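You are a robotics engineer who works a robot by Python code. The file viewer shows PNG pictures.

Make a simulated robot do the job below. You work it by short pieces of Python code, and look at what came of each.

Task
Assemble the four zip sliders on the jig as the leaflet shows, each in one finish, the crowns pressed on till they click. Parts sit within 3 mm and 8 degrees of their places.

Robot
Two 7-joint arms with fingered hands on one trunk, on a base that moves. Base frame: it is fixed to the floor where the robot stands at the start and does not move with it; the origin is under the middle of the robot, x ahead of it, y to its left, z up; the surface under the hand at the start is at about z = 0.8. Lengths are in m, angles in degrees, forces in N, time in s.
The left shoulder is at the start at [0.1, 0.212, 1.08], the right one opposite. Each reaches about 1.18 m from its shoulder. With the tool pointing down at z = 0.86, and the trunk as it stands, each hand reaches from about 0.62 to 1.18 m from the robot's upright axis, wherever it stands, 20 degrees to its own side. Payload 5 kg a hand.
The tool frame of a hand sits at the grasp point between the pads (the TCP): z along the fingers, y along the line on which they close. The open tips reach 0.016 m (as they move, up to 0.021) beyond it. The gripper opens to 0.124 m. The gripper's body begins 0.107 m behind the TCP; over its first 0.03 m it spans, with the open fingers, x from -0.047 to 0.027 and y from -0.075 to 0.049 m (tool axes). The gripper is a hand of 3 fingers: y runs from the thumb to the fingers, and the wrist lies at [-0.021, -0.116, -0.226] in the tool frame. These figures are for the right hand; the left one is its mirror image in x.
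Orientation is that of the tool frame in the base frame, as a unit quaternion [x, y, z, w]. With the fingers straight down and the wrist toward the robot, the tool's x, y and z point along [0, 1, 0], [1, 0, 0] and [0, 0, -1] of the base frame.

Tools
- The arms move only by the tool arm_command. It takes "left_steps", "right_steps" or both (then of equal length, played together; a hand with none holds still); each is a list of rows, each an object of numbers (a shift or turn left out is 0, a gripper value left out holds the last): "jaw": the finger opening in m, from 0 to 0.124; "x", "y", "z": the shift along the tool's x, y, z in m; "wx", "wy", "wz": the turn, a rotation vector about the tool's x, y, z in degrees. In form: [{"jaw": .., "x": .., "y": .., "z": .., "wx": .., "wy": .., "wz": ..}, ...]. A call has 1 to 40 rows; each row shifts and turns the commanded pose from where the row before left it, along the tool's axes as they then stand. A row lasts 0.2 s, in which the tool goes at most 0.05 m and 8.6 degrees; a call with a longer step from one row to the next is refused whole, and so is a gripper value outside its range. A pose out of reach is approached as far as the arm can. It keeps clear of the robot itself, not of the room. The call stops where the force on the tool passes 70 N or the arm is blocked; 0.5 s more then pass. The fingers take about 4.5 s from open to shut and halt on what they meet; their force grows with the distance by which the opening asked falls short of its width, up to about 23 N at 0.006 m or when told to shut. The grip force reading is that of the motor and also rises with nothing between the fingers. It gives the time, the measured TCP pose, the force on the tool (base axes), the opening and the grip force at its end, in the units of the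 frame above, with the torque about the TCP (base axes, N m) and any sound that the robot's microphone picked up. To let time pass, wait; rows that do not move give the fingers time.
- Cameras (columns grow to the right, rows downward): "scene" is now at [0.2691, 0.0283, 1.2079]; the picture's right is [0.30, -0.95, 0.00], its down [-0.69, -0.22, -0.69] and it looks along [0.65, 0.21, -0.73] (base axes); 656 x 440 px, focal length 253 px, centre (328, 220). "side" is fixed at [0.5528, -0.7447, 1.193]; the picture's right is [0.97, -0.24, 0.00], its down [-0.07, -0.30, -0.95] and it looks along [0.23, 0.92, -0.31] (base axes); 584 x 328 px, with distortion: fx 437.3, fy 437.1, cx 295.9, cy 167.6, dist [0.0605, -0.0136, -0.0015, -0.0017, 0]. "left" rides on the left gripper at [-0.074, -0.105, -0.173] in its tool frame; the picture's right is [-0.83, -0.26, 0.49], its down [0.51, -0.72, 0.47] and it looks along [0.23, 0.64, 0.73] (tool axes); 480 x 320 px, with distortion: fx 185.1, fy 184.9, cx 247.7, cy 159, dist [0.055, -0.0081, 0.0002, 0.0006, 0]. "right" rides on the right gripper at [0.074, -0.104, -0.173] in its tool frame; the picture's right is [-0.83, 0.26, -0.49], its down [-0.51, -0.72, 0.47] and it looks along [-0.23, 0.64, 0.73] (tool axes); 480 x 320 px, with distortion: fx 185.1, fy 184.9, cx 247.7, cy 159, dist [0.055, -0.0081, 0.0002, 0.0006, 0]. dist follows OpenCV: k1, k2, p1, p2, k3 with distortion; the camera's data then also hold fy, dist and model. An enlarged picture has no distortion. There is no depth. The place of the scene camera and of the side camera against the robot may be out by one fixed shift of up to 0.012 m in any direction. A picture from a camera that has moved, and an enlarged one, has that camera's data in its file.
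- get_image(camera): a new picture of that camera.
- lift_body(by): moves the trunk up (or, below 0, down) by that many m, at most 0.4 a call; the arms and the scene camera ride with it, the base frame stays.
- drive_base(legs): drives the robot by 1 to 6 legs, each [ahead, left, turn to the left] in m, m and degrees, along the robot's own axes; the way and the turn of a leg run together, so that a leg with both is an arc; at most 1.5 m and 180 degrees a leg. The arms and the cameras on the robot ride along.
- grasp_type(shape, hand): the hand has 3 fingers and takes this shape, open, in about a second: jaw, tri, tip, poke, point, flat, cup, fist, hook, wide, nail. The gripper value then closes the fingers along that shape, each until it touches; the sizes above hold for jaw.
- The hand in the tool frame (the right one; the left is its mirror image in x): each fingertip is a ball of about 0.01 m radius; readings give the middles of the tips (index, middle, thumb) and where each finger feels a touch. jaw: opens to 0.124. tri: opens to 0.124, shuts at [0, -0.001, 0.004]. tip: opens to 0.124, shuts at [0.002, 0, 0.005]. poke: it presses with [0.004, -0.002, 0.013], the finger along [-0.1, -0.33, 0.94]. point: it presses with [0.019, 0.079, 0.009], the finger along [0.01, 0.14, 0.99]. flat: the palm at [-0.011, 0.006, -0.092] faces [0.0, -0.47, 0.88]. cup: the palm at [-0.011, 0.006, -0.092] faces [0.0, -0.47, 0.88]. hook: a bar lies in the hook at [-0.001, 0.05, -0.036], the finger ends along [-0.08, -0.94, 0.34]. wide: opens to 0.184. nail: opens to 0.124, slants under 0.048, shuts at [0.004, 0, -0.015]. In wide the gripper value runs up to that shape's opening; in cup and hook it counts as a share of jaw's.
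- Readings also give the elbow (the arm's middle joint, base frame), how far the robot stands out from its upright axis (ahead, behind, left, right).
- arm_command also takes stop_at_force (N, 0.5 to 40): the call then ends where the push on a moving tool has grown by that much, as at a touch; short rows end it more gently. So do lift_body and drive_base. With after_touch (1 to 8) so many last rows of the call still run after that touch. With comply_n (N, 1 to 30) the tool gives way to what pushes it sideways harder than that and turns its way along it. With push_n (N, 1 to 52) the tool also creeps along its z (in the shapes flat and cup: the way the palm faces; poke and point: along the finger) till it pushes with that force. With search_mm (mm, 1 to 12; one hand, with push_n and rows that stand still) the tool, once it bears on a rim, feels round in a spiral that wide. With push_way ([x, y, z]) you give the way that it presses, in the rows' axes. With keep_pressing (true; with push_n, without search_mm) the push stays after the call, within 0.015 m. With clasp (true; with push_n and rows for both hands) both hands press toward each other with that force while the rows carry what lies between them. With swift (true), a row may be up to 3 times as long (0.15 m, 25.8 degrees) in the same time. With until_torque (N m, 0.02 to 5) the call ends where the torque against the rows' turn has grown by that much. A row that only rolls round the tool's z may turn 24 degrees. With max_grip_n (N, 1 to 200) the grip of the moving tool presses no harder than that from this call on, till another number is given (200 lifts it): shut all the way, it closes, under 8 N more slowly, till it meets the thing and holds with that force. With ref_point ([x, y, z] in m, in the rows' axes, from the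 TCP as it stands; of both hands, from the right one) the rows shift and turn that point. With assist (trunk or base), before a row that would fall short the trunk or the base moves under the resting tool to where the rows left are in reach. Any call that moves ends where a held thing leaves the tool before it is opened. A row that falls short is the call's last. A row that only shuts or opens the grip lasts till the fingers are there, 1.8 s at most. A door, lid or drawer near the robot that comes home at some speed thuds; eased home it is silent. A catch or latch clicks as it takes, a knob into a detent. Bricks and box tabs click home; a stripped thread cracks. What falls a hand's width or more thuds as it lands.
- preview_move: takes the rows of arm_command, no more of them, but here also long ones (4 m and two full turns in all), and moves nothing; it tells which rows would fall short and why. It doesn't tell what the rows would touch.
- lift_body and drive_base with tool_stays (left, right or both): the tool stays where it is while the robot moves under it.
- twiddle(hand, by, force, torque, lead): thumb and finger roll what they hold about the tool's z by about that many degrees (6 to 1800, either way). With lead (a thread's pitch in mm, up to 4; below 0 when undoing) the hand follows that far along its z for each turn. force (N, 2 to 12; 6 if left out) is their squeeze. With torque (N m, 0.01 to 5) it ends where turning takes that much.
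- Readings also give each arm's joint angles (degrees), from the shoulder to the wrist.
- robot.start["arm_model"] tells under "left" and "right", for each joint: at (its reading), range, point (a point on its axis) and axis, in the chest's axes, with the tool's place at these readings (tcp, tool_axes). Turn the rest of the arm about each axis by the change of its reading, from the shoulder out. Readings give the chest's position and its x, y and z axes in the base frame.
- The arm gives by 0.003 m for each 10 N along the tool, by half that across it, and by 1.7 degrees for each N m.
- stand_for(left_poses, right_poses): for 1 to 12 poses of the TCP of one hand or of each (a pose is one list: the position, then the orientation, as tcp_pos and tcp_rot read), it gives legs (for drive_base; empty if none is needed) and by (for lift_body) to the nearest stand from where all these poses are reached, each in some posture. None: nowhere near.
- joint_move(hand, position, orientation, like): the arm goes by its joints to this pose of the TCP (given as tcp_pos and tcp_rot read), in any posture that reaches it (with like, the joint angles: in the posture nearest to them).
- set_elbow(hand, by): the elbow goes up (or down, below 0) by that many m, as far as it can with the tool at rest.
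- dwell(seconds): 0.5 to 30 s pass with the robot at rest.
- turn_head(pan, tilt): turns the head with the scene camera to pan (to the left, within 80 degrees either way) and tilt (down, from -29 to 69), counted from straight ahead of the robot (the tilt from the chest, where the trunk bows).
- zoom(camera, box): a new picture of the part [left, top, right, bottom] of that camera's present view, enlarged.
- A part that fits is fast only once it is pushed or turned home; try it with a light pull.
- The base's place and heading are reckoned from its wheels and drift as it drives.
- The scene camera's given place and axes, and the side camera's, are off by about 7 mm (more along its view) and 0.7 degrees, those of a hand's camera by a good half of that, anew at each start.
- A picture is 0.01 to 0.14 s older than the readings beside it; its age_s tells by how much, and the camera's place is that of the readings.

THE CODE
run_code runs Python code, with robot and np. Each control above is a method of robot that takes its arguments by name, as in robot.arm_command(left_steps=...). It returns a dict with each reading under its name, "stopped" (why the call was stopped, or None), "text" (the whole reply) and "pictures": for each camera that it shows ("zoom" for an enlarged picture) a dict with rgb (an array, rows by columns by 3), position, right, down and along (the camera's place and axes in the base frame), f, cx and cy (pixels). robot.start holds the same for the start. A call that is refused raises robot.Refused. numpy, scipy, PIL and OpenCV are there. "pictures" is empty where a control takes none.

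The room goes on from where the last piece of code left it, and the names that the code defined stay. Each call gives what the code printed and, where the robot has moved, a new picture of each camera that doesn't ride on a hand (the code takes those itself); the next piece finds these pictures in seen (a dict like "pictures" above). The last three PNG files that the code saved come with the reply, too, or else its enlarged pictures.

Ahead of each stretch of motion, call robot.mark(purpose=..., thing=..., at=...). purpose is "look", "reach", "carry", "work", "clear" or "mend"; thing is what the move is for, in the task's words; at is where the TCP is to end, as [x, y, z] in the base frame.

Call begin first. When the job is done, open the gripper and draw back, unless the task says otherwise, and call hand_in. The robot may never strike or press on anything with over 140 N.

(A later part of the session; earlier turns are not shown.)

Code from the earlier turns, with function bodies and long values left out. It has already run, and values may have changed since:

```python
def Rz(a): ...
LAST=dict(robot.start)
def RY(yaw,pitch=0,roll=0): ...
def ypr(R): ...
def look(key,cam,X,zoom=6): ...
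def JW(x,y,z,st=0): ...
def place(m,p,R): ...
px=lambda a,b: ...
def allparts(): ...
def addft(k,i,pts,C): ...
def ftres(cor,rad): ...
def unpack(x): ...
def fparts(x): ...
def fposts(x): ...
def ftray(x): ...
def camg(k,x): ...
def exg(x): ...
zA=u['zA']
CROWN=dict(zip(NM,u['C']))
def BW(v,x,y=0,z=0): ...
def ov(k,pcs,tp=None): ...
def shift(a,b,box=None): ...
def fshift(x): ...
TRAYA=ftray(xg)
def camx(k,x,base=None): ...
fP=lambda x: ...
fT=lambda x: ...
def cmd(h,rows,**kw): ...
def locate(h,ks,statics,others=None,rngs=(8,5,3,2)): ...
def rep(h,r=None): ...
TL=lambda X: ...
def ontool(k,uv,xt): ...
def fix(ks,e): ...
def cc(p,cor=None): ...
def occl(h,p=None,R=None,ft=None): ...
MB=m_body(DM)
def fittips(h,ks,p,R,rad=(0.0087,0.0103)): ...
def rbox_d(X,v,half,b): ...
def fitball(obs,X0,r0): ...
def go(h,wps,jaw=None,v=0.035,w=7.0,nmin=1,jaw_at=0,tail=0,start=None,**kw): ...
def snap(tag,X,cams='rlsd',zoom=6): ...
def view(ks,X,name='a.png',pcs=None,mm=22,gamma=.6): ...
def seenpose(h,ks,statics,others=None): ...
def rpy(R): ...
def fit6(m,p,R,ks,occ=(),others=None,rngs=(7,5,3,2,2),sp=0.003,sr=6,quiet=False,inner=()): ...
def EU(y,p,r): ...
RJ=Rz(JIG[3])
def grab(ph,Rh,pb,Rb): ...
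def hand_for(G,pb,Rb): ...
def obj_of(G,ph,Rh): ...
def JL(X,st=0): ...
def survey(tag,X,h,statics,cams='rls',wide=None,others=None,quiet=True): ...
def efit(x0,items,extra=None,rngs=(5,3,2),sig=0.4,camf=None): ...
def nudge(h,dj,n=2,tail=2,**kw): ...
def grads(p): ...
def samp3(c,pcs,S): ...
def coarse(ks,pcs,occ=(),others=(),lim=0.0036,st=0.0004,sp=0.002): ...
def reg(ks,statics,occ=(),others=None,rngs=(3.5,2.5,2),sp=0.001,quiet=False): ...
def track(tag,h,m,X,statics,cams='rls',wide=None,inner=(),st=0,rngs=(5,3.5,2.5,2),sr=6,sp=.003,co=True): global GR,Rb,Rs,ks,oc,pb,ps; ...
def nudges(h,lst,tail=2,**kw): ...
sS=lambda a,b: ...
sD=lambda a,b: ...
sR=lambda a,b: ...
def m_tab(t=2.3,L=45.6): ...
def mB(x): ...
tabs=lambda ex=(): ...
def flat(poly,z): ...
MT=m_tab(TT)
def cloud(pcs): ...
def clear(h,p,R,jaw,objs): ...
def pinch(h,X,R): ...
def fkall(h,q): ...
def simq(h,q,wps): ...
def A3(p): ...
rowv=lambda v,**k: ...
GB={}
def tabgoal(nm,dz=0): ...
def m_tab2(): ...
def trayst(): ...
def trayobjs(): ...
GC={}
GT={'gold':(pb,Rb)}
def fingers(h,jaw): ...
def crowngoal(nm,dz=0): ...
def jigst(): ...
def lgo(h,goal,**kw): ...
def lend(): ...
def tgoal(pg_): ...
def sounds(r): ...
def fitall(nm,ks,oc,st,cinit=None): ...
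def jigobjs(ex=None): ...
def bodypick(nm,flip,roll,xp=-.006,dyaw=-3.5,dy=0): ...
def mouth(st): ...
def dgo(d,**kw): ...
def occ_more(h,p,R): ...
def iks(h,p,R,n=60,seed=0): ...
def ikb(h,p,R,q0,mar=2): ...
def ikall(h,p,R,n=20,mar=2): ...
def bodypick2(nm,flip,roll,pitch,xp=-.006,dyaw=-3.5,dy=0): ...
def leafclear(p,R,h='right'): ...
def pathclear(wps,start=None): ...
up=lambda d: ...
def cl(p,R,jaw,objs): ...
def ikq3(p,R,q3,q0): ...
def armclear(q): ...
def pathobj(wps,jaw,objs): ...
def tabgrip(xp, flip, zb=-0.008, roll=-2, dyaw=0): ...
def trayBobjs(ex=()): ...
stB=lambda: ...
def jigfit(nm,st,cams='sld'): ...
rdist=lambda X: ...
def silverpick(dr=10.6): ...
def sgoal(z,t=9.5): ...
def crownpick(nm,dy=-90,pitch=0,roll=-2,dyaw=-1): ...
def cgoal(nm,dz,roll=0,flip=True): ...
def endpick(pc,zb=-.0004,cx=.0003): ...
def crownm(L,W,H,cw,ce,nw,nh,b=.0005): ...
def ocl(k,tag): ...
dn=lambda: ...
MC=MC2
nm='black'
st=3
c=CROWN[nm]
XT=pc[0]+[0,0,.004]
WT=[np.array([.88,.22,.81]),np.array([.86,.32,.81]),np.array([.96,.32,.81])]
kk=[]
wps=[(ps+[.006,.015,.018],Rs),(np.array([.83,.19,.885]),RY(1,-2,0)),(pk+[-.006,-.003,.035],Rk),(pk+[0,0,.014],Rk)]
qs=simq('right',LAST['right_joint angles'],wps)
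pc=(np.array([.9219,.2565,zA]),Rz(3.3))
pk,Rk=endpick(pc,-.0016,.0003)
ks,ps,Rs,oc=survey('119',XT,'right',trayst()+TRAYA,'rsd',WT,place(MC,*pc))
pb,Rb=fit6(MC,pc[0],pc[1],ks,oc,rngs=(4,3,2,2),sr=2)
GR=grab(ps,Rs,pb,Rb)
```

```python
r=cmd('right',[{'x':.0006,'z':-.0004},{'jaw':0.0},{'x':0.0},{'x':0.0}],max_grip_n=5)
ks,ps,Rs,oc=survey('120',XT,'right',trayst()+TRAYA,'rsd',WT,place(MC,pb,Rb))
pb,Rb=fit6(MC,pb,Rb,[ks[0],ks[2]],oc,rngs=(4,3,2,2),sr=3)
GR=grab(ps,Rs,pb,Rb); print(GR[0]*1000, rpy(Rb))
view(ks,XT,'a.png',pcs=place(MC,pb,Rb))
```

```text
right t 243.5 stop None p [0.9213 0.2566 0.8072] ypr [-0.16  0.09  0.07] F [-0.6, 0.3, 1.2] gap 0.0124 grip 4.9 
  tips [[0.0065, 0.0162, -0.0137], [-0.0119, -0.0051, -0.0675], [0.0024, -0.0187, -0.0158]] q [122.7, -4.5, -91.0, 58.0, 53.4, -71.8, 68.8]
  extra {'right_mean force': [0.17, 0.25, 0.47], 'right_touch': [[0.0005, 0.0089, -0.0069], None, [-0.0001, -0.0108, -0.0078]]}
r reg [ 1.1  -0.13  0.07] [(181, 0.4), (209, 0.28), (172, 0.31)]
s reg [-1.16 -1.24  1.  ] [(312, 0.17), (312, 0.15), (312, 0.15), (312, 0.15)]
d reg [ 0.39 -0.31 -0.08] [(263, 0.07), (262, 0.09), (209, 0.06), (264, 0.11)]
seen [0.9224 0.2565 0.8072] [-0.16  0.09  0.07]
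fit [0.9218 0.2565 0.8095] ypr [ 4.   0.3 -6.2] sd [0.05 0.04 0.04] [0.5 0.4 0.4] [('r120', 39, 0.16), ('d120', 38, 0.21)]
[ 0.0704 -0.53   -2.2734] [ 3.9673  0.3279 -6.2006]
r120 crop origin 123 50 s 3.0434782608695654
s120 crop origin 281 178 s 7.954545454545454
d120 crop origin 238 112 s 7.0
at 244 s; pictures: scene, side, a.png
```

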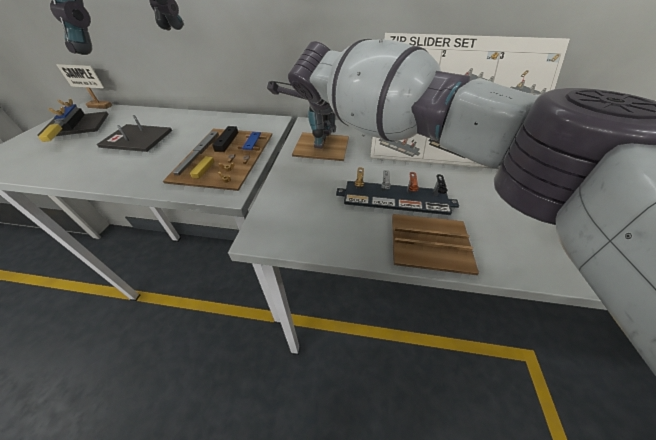

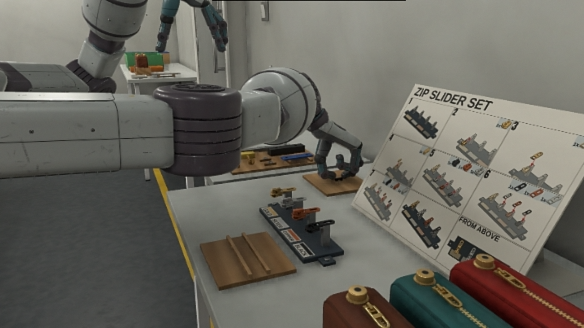

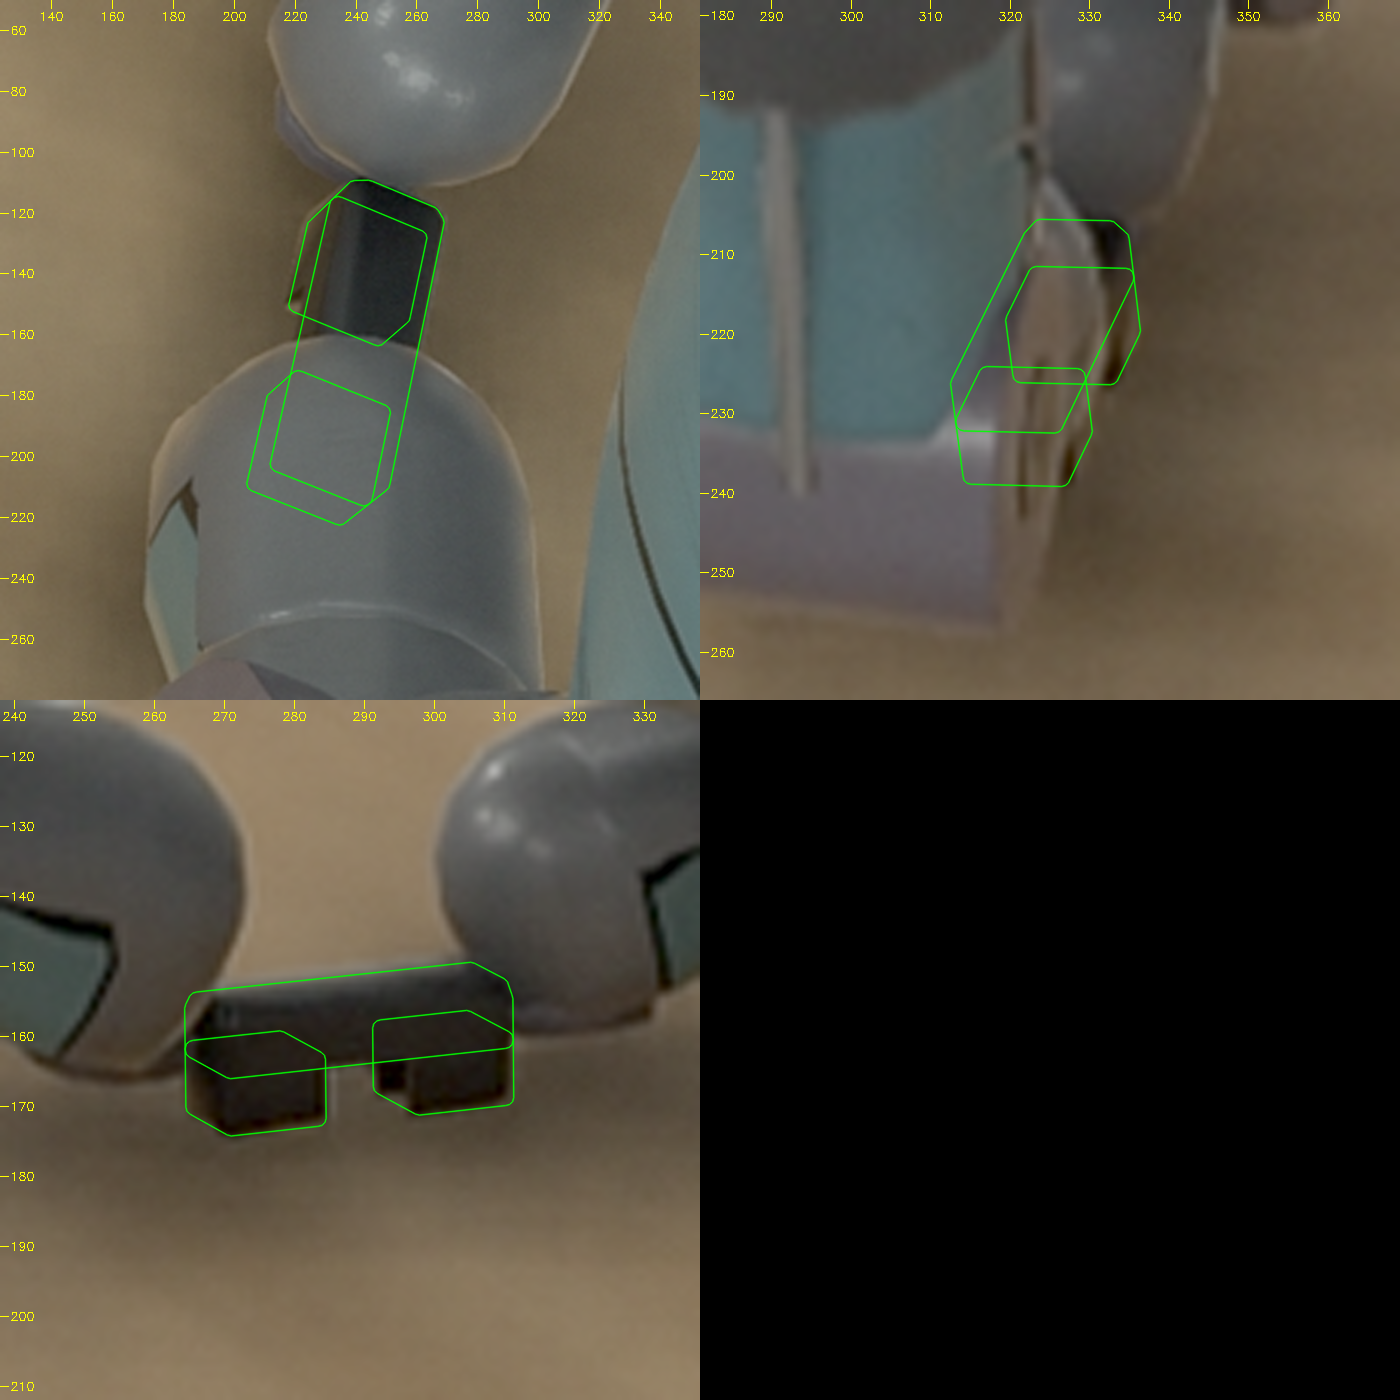

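```python
ph,Rh=hand_for(GR,*cgoal(nm,.0135,-1,False))
robot.mark(purpose='carry',thing='black crown',at=[float(a) for a in ph-[0,0,.011]])
r=cmd('right',[up(.002),up(.005),up(.008)])
track('121','right',MC,XT+[0,0,.012],trayst()+TRAYA,cams='rd',wide=WT)
print(GR[0]*1000, rpy(Rb))
view(ks,XT+[0,0,.015],'a.png',pcs=place(MC,pb,Rb))
ph,Rh=hand_for(GR,*cgoal(nm,.0135,-1,False)); print(ph,ypr(Rh))
wps=[(ps+[-.006,-.004,.02],Rs),(np.array([.81,.11,.895]),RY(2,2,0)),(ph+[.006,.02,.022],Rh),(ph,Rh)]
print(pathobj(wps,.012,jigobjs()),pathclear(wps,(ps,Rs)))
qs=simq('right',LAST['right_joint angles'],wps); print(min(armclear(q) for q in qs),qs[-1].round(1))
```

```text
right t 244.6 stop None p [0.9226 0.2573 0.8224] ypr [-0.09 -0.    0.07] F [-0.6, 0.3, -0.6] gap 0.012 grip 5.6 
  tips [[0.0065, 0.0162, -0.0137], [-0.0124, -0.0035, -0.0689], [0.0024, -0.0187, -0.0158]] q [123.4, -4.5, -90.2, 58.0, 53.7, -72.7, 68.2]
  extra {'right_touch': [[0.0009, 0.0099, -0.006], None, [-0.0009, -0.0111, -0.0073]]}
r reg [ 0.41 -0.46 -0.63] [(171, 0.11), (213, 0.17), (176, 0.08)]
d reg [ 0.38 -0.37 -0.06] [(268, 0.07), (275, 0.09), (219, 0.07), (272, 0.11)]
seen [0.923  0.2569 0.8217] [-0.09 -0.    0.07]
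fit [0.9224 0.2569 0.8239] ypr [ 5.2 -0.3 -5.1] sd [0.05 0.04 0.04] [0.5 0.4 0.4] [('r121', 38, 0.19), ('d121', 38, 0.27)]
pred [195.31 117.95 -29.62] [-4.7  0.3 -6.3] fit [195.27 117.93 -29.73] [-3.6 -0.3 -5.1]
[ 0.0452 -0.5665 -2.1701] [ 5.1561 -0.3197 -5.1477]
r121 crop origin 131 41 s 3.0434782608695654
d121 crop origin 238 102 s 6.862745098039215
[ 0.7557 -0.0705  0.865 ] [4.7302 4.0993 0.7667]
{} 39
0.167 [123.8  44.5 -86.3 115.2  57.  -75.1  70.9]
at 245 s; pictures: scene, side, a.png
```

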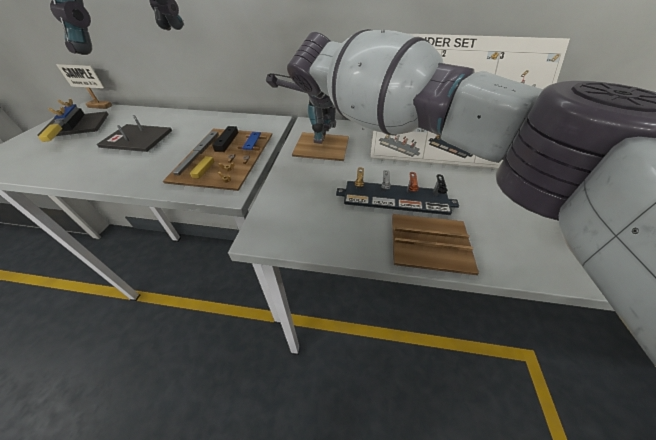

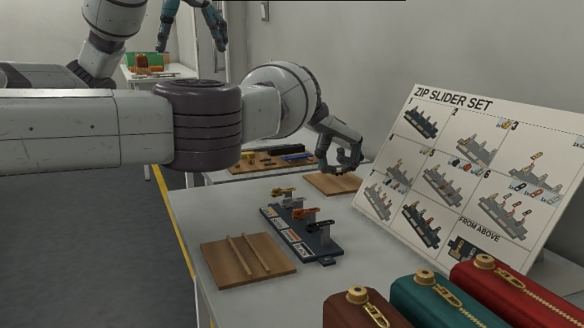

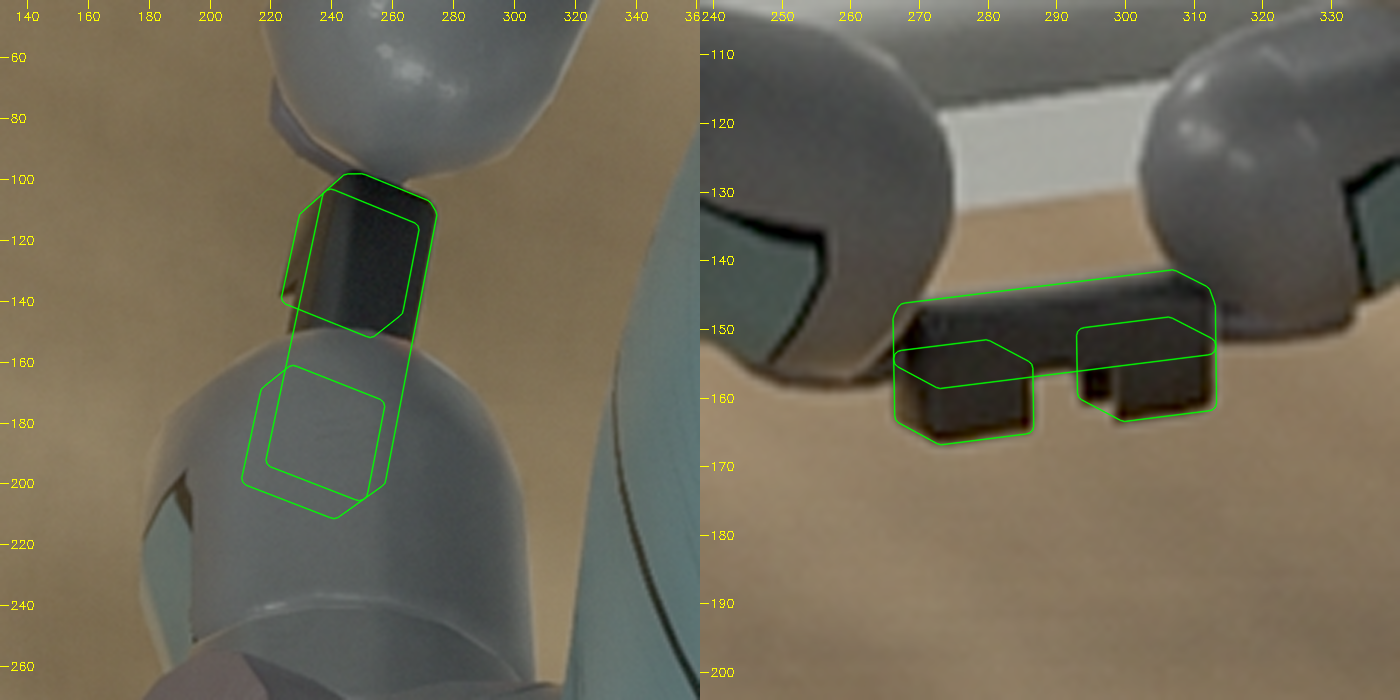

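```python
wps=[(ps+[-.008,-.003,.02],Rs),(np.array([.80,.13,.895]),RY(2,2,0)),(ph+[.006,.02,.022],Rh),(ph,Rh)]
print(pathobj(wps,.012,jigobjs()),pathclear(wps,(ps,Rs)))
r=lgo('right',wps,v=.028,tail=1)
XJ=JW(-.02,0,.008,st); WJ=[JW(-.02,-.15,-.03),JW(-.03,-.19,-.04)]
track('122','right',MC,XJ,jigst(),cams='rld',wide=WJ,st=st); lend()
print(GR[0]*1000,'goal',JL(crowngoal(nm)[0],st),rpy(RJ.T@crowngoal(nm)[1]))
view(ks,XJ,'a.png',pcs=place(MC,pb,Rb)+place(MB,*GB[nm])+place(MT,*GT[nm]),mm=28,gamma=.5)
view(ks,XJ,'b.png',pcs=None,mm=28,gamma=.45)
```

```text
{} 55
right t 248.3 stop None p [ 0.7554 -0.0671  0.8663] ypr [4.55 4.05 0.74] F [-0.6, 0.2, 0.5] gap 0.012 grip 5.2 
  tips [[0.0065, 0.0162, -0.0137], [-0.0124, -0.0035, -0.0689], [0.0024, -0.0187, -0.0158]] q [123.9, 44.1, -86.4, 114.9, 57.0, -75.2, 70.9]
  extra {'right_touch': [[0.0003, 0.0086, -0.0061], None, [-0.0005, -0.0108, -0.0072]]}
r reg [-0.41 -0.9  -0.35] [(195, 0.17), (521, 0.11), (333, 0.12)]
l reg [1.03 2.29 0.02] [(392, 0.22), (878, 0.23), (720, 0.28)]
d reg [-0.02 -0.12  0.08] [(715, 0.13), (729, 0.14), (485, 0.16)]
seen [ 0.755  -0.068   0.8659] [4.55 4.05 0.74]
fit [ 0.7548 -0.068   0.8678] ypr [10.   0.2  0.8] sd [0.03 0.03 0.03] [0.5 0.3 0.3] [('r122', 40, 0.12), ('l122', 40, 0.65), ('d122', 55, 0.49)]
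pred [-20.28   2.23  14.46] [ 1.  -0.  -1.1] fit [-19.93   2.38  14.21] [1.2 0.2 0.8]
move err [-0.39  2.58  0.96] [-0.05 -0.03 -0.18] dq [ 0.5 48.6  3.8 56.9  3.3 -2.5  2.7]
[ 0.1992 -0.2237 -1.9104] goal [-19.89  -0.35   0.  ] [1.1736 0.     0.    ]
r122 crop origin 95 15 s 2.482269503546099
l122 crop origin 328 85 s 4.605263157894737
d122 crop origin 194 66 s 3.6842105263157894
r122 crop origin 95 15 s 2.482269503546099
l122 crop origin 328 85 s 4.605263157894737
d122 crop origin 194 66 s 3.6842105263157894
at 248 s; pictures: scene, side, a.png, b.png
```

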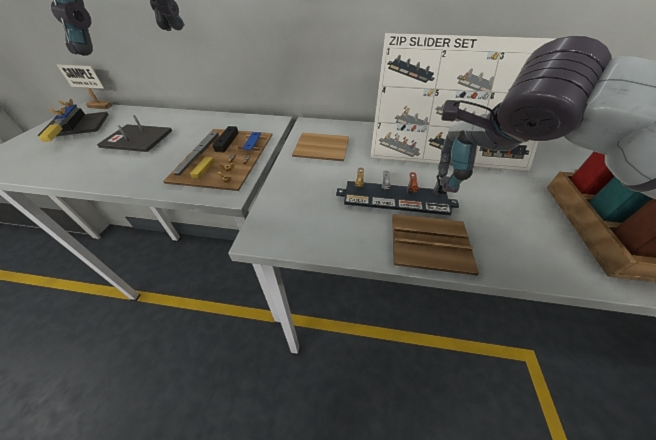

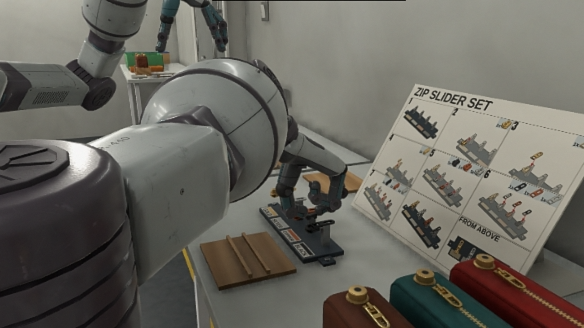

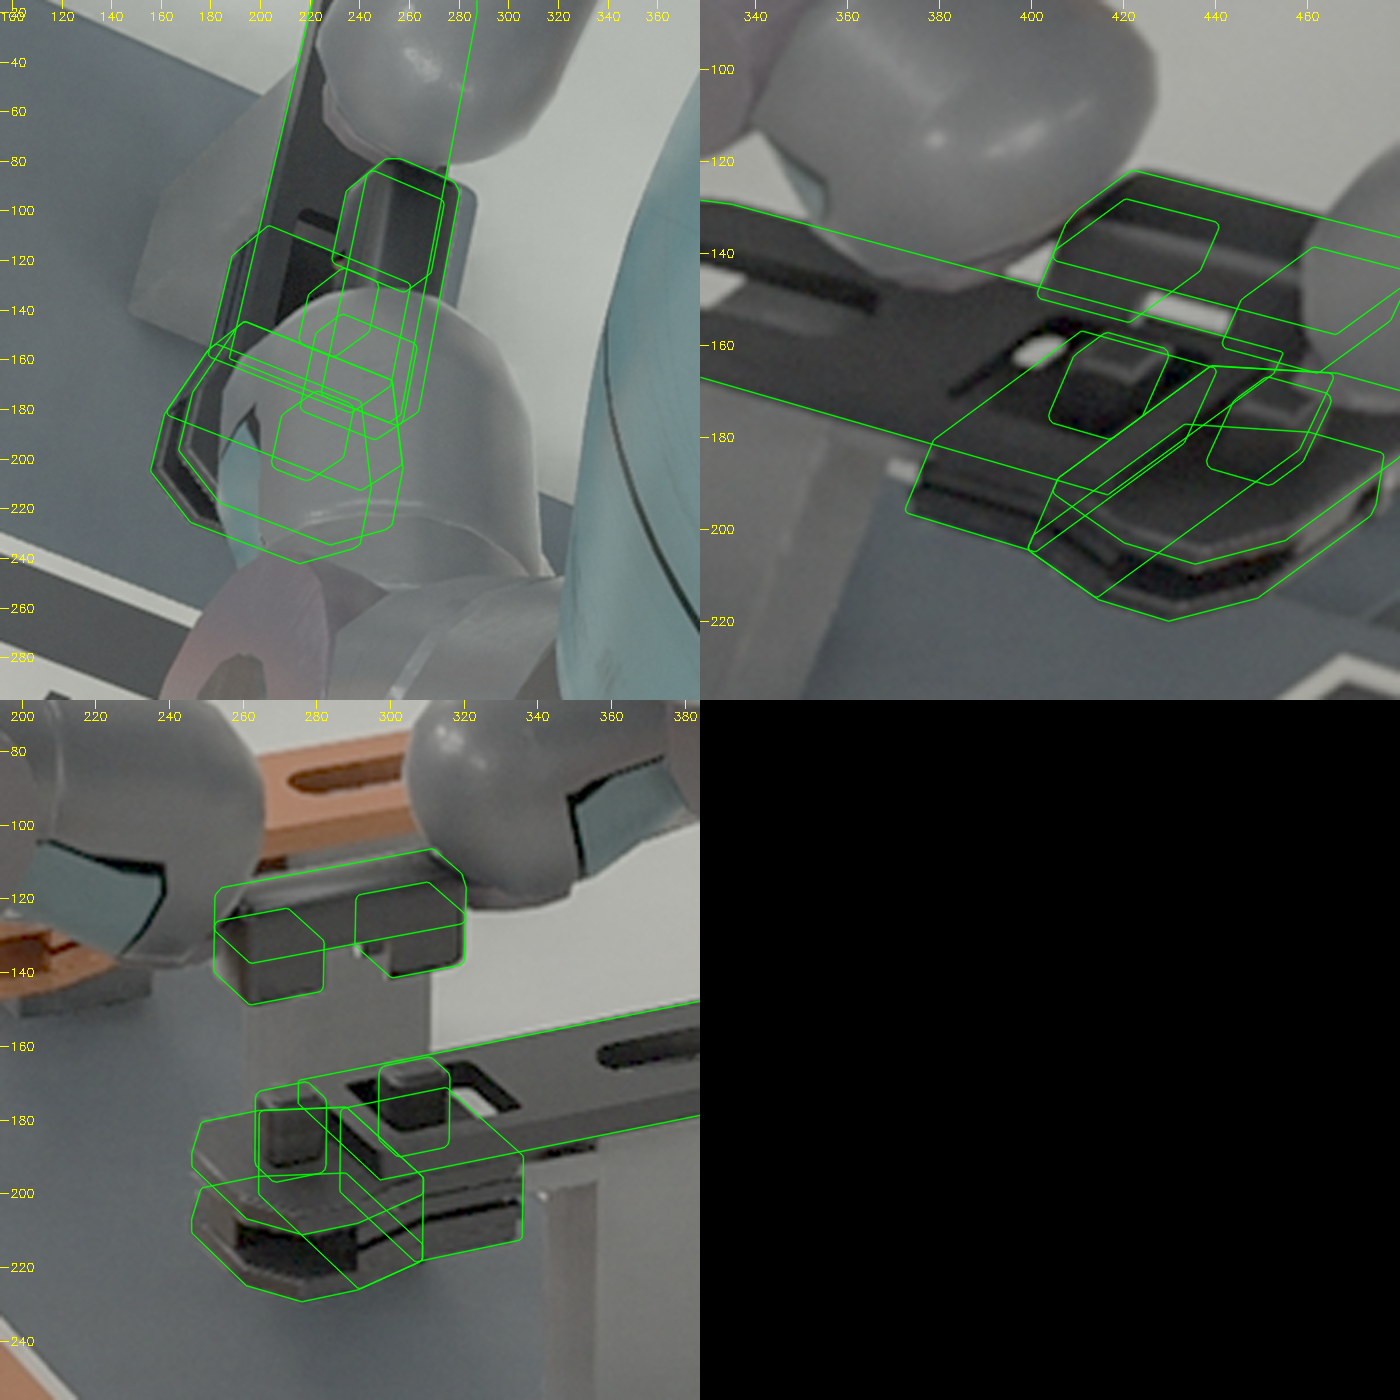

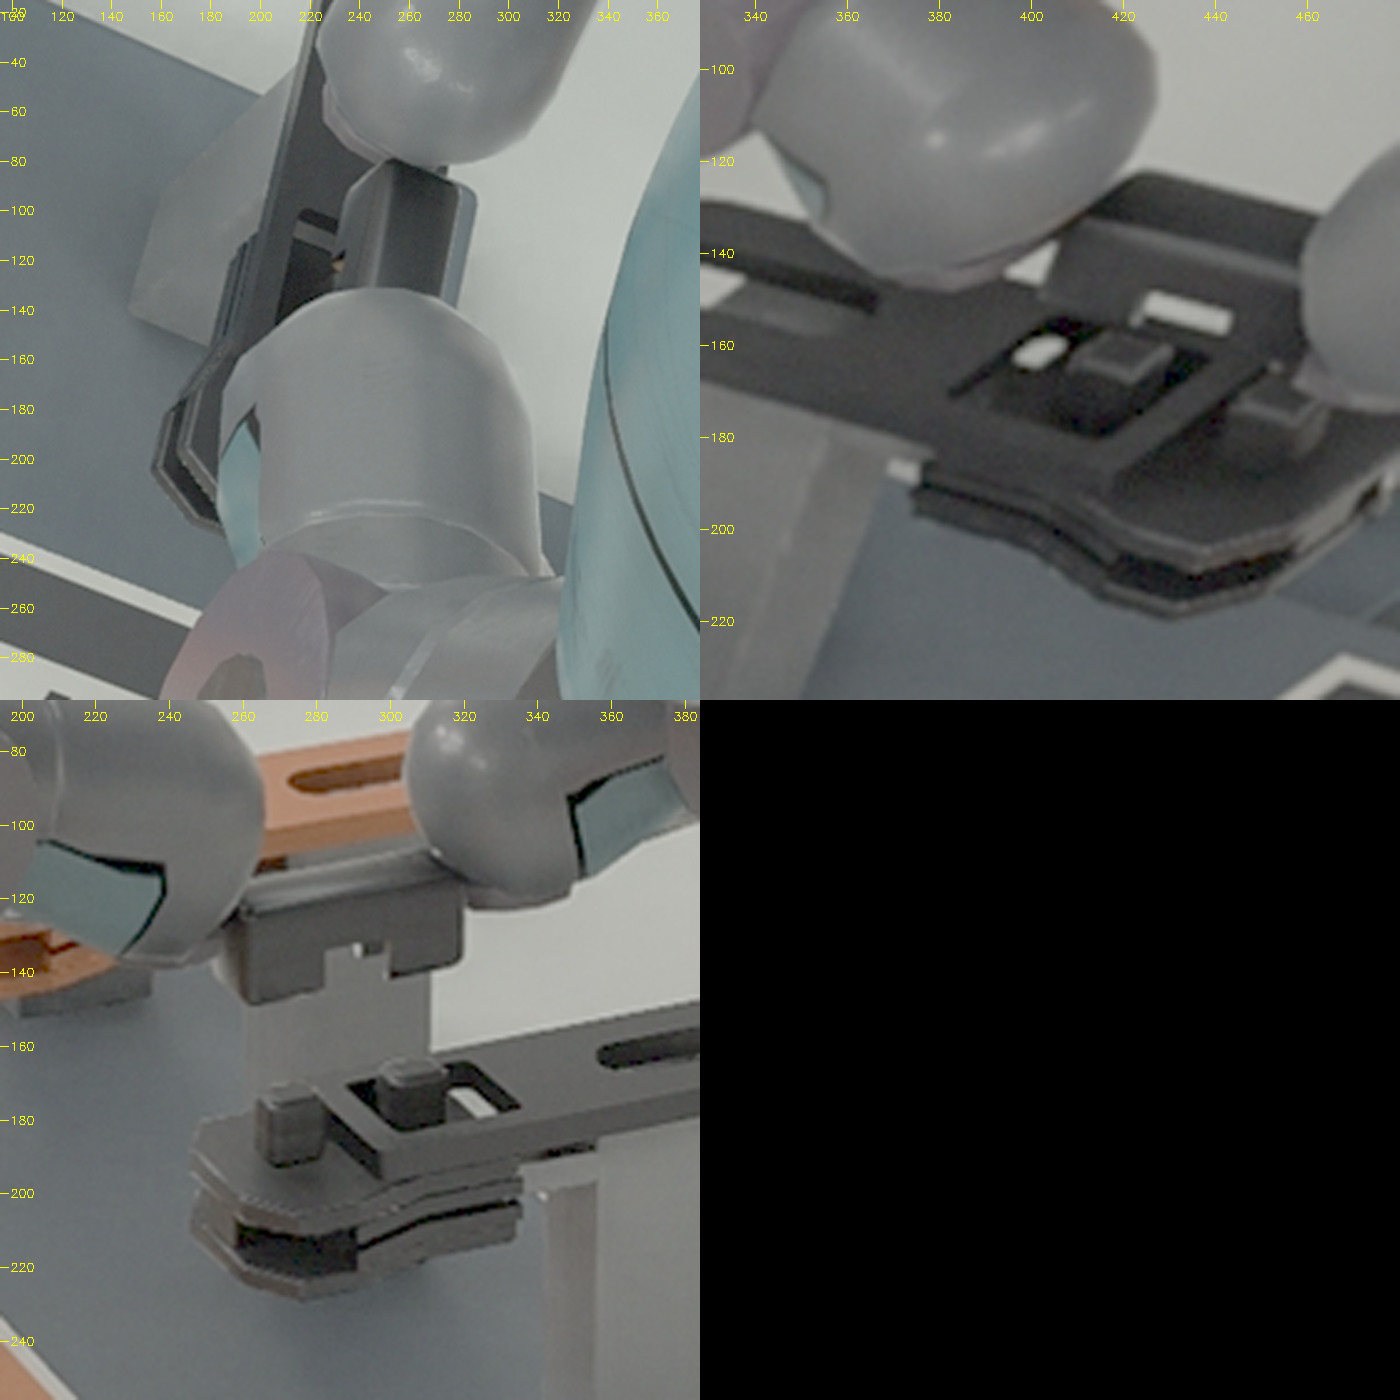

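```python
ph,Rh=hand_for(GR,*cgoal(nm,.0068,0.3,False))
r=lgo('right',[(ph,Rh)],v=.004,w=2,tail=2,stop_at_force=3)
track('123','right',MC,XJ,jigst(),cams='rld',wide=WJ,st=st,co=False); lend()
print(GR[0]*1000)
view(ks,XJ,'a.png',pcs=place(MC,pb,Rb),mm=22,gamma=.45)
```

```text
right t 249.3 stop None p [ 0.757  -0.0716  0.8592] ypr [4.59 3.56 0.6 ] F [-0.7, 0.0, 0.5] gap 0.0119 grip 4.9 
  tips [[0.0065, 0.0144, -0.0139], [-0.0124, -0.0035, -0.0689], [0.0038, -0.0187, -0.0161]] q [123.3, 44.3, -86.7, 114.8, 56.1, -75.0, 70.8]
  extra {'right_mean force': [0.26, -0.17, -0.03], 'right_touch': [[0.0012, 0.0081, -0.0075], None, [-0.0009, -0.0124, -0.0059]]}
r reg [-0.95 -0.35 -1.  ] [(207, 0.15), (536, 0.1), (334, 0.08)]
l reg [0.91 2.26 0.15] [(373, 0.21), (869, 0.25), (706, 0.28)]
d reg [-0.02 -0.15  0.1 ] [(665, 0.14), (682, 0.15), (484, 0.15)]
seen [ 0.756  -0.0719  0.8582] [4.59 3.56 0.6 ]
fit [ 0.7552 -0.0711  0.8605] ypr [ 9.2  0.1 15.8] sd [0.04 0.04 0.03] [1.2 0.4 0.4] [('r123', 31, 0.31), ('l123', 27, 1.4), ('d123', 59, 0.41)]
pred [-19.5   -1.59   6.45] [1.2 0.1 0.3] fit [-20.01  -0.74   6.84] [ 0.5  0.1 15.8]
move err [ 0.38 -1.24 -0.35] [0.02 0.15 0.07] dq [-0.6  0.2 -0.3 -0.1 -0.9  0.2 -0.1]
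[ 1.033  -0.8005 -2.2405]
r123 crop origin 127 41 s 3.0701754385964914
l123 crop origin 360 102 s 5.833333333333333
d123 crop origin 215 87 s 4.72972972972973
at 249 s; pictures: scene, side, a.png
```

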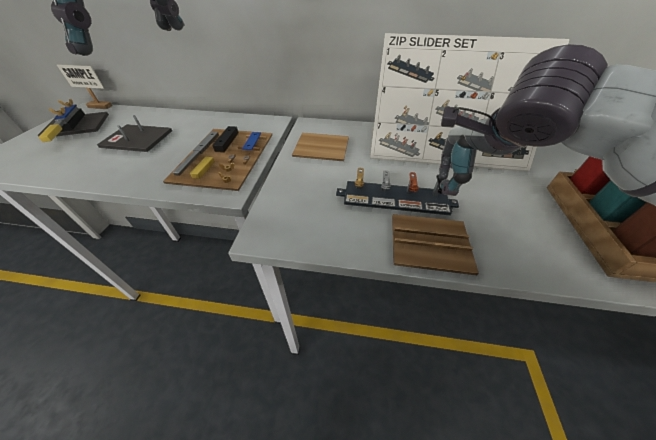

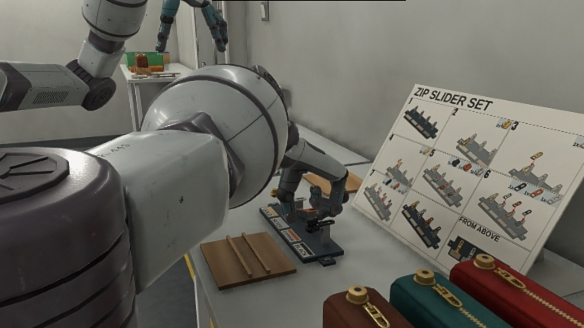

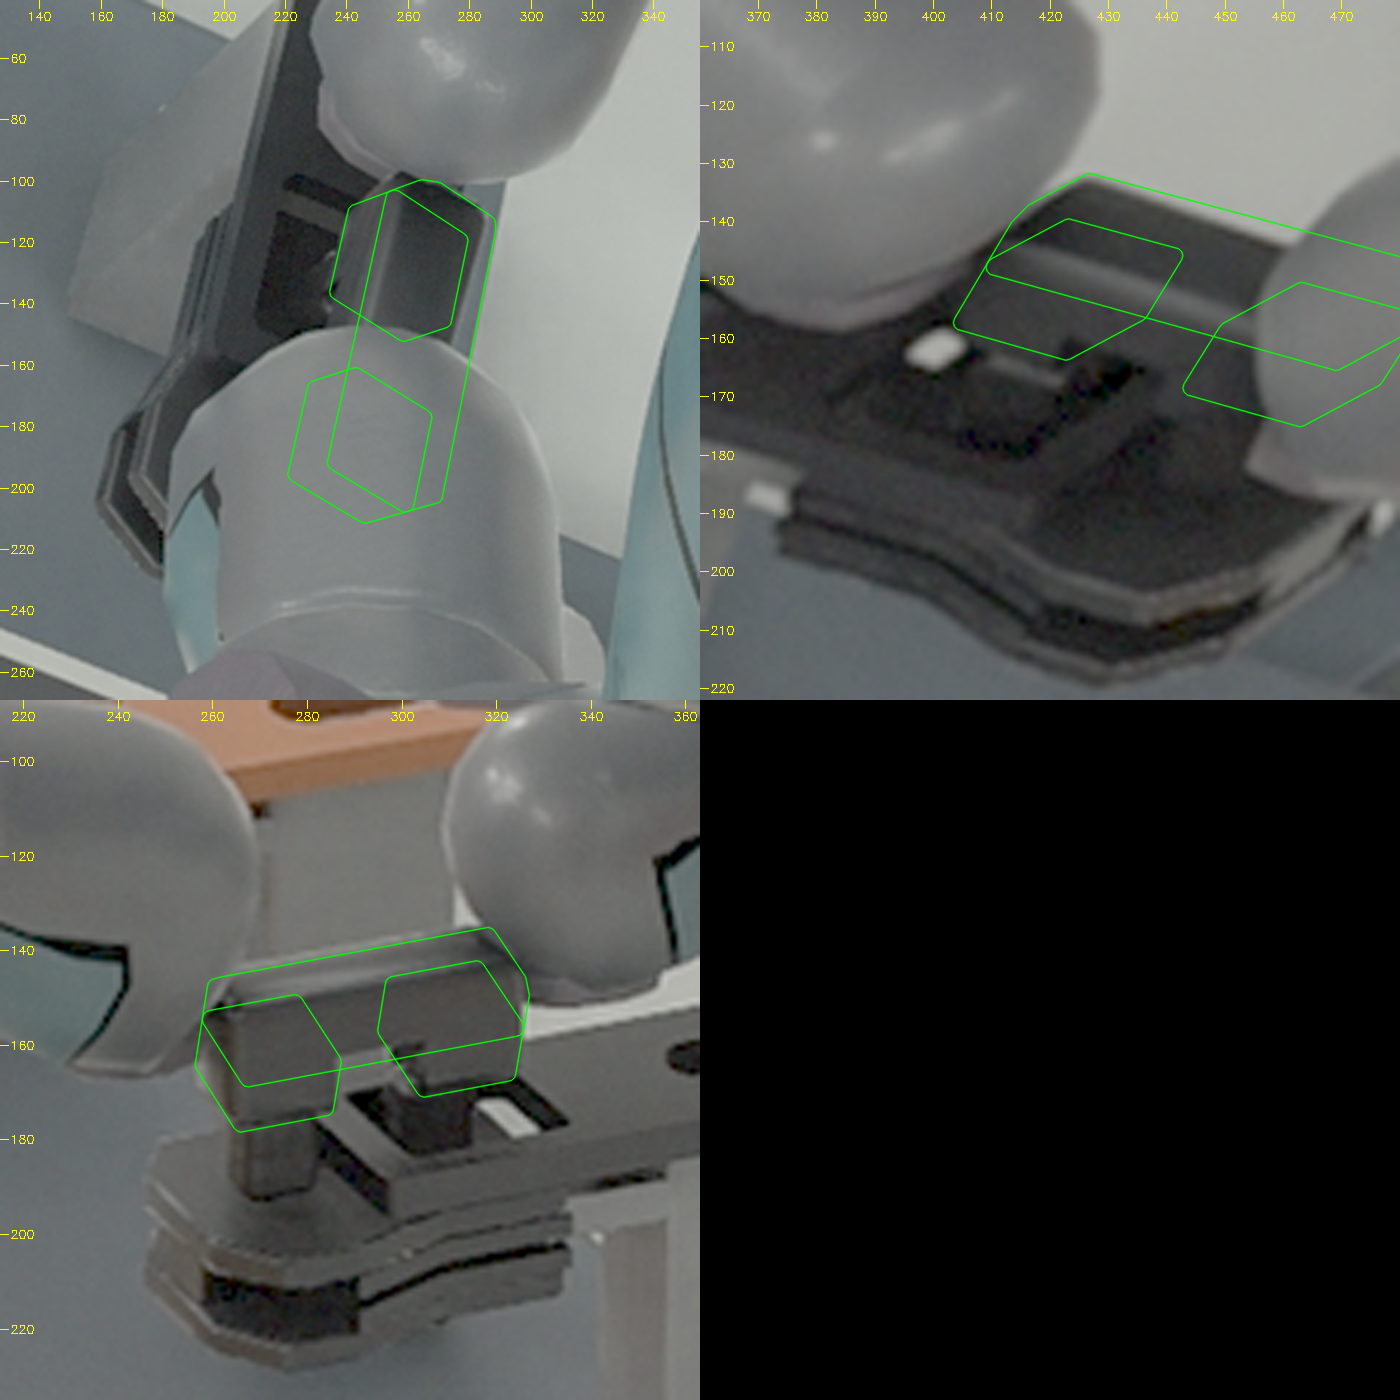

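```python
GR0=grab(ph,Rh,*cgoal(nm,.0068,0.3,False)); GR=GR0
pr=obj_of(GR,ps,Rs)
pb,Rb=fit6(MC,*pr,ks,oc,rngs=(3,2,1.5),sr=.5,sp=.001)
print(JL(pr[0],st),JL(pb,st),rpy(RJ.T@Rb))
view(ks,XJ,'a.png',pcs=place(MC,pb,Rb),mm=22,gamma=.45)
```

```text
fit [ 0.7554 -0.0715  0.86  ] ypr [ 8.6 -0.4 -0.4] sd [0.04 0.04 0.03] [0.4 0.3 0.3] [('r123', 30, 0.41), ('l123', 30, 0.61), ('d123', 54, 0.27)]
[-19.5   -1.59   6.45] [-19.87  -1.2    6.35] [-0.1936 -0.3826 -0.4224]
r123 crop origin 127 41 s 3.0701754385964914
l123 crop origin 360 102 s 5.833333333333333
d123 crop origin 215 87 s 4.72972972972973
at 249 s; pictures: a.png
```

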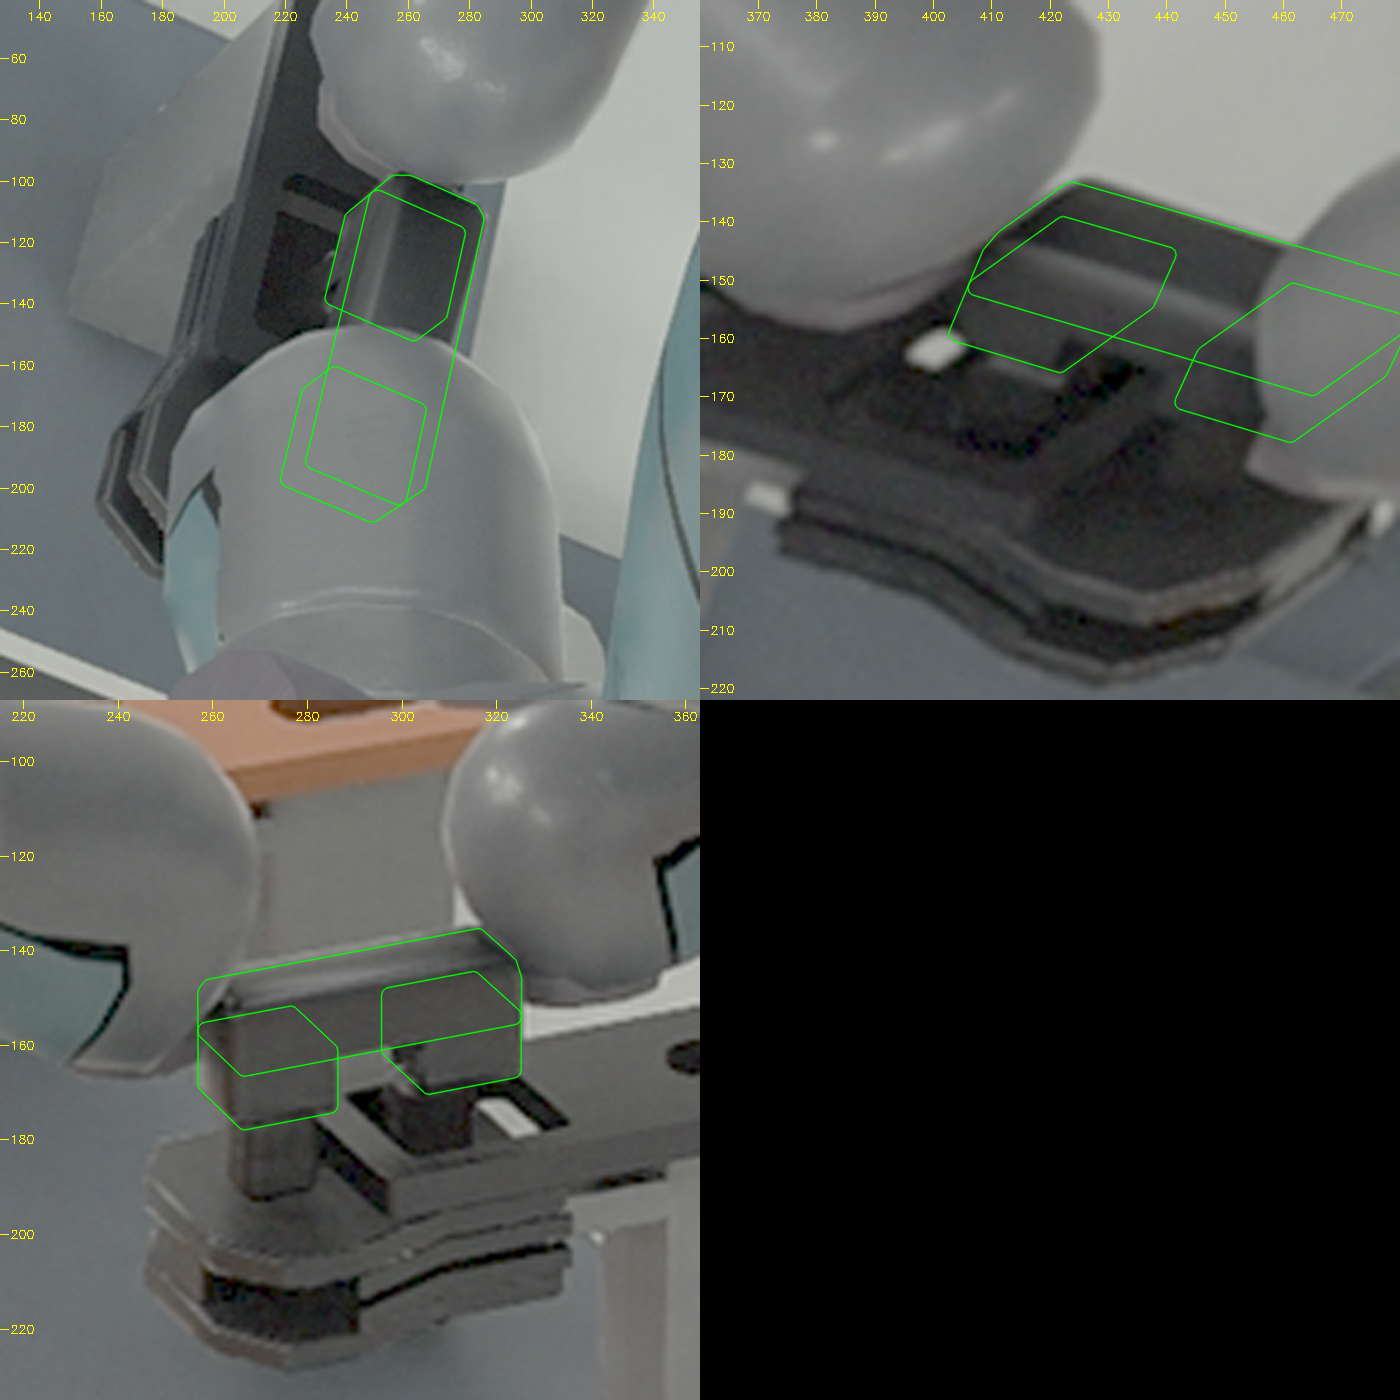

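```python
GR=grab(ps,Rs,pb,Rb); GR1=GR
r=nudges('right',[[0,.9,-.8]],tail=2,stop_at_force=3)
track('124','right',MC,XJ,jigst(),cams='rld',wide=WJ,st=st,co=False,rngs=(3,2,1.5),sr=.5,sp=.001)
print(GR[0]*1000)
view(ks,XJ,'a.png',pcs=place(MC,pb,Rb),mm=22,gamma=.45)
```

```text
right t 250.1 stop None p [ 0.7552 -0.0708  0.8575] ypr [4.62 3.61 0.66] F [0.1, -0.1, -0.9] gap 0.0119 grip 4.6 
  tips [[0.0065, 0.0144, -0.0139], [-0.0124, -0.0035, -0.0689], [0.0038, -0.0187, -0.0161]] q [123.2, 44.2, -86.7, 114.9, 56.0, -75.1, 70.9]
  extra {'right_mean force': [0.02, 0.43, 0.19], 'right_touch': [[0.001, 0.008, -0.007], None, [-0.0015, -0.0118, -0.0059]]}
r reg [ 0.45 -0.17 -0.16] [(172, 0.2), (517, 0.09), (330, 0.07)]
l reg [0.89 2.38 0.25] [(369, 0.23), (865, 0.25), (697, 0.26)]
d reg [-0.01 -0.13  0.07] [(638, 0.15), (663, 0.16), (482, 0.16)]
seen [ 0.7556 -0.071   0.8573] [4.62 3.62 0.66]
fit [ 0.755  -0.0705  0.8589] ypr [ 7.6 -1.1 -1. ] sd [0.04 0.03 0.03] [0.4 0.3 0.3] [('r124', 31, 0.36), ('l124', 31, 0.49), ('d124', 55, 0.3)]
pred [-20.09  -0.25   5.52] [-0.2 -0.3 -0.4] fit [-20.03  -0.18   5.31] [-1.1 -1.1 -1. ]
[ 0.6159 -0.5751 -1.5675]
r124 crop origin 122 46 s 3.0701754385964914
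l124 crop origin 360 102 s 5.833333333333333
d124 crop origin 215 87 s 4.72972972972973
at 250 s; pictures: scene, side, a.png
```

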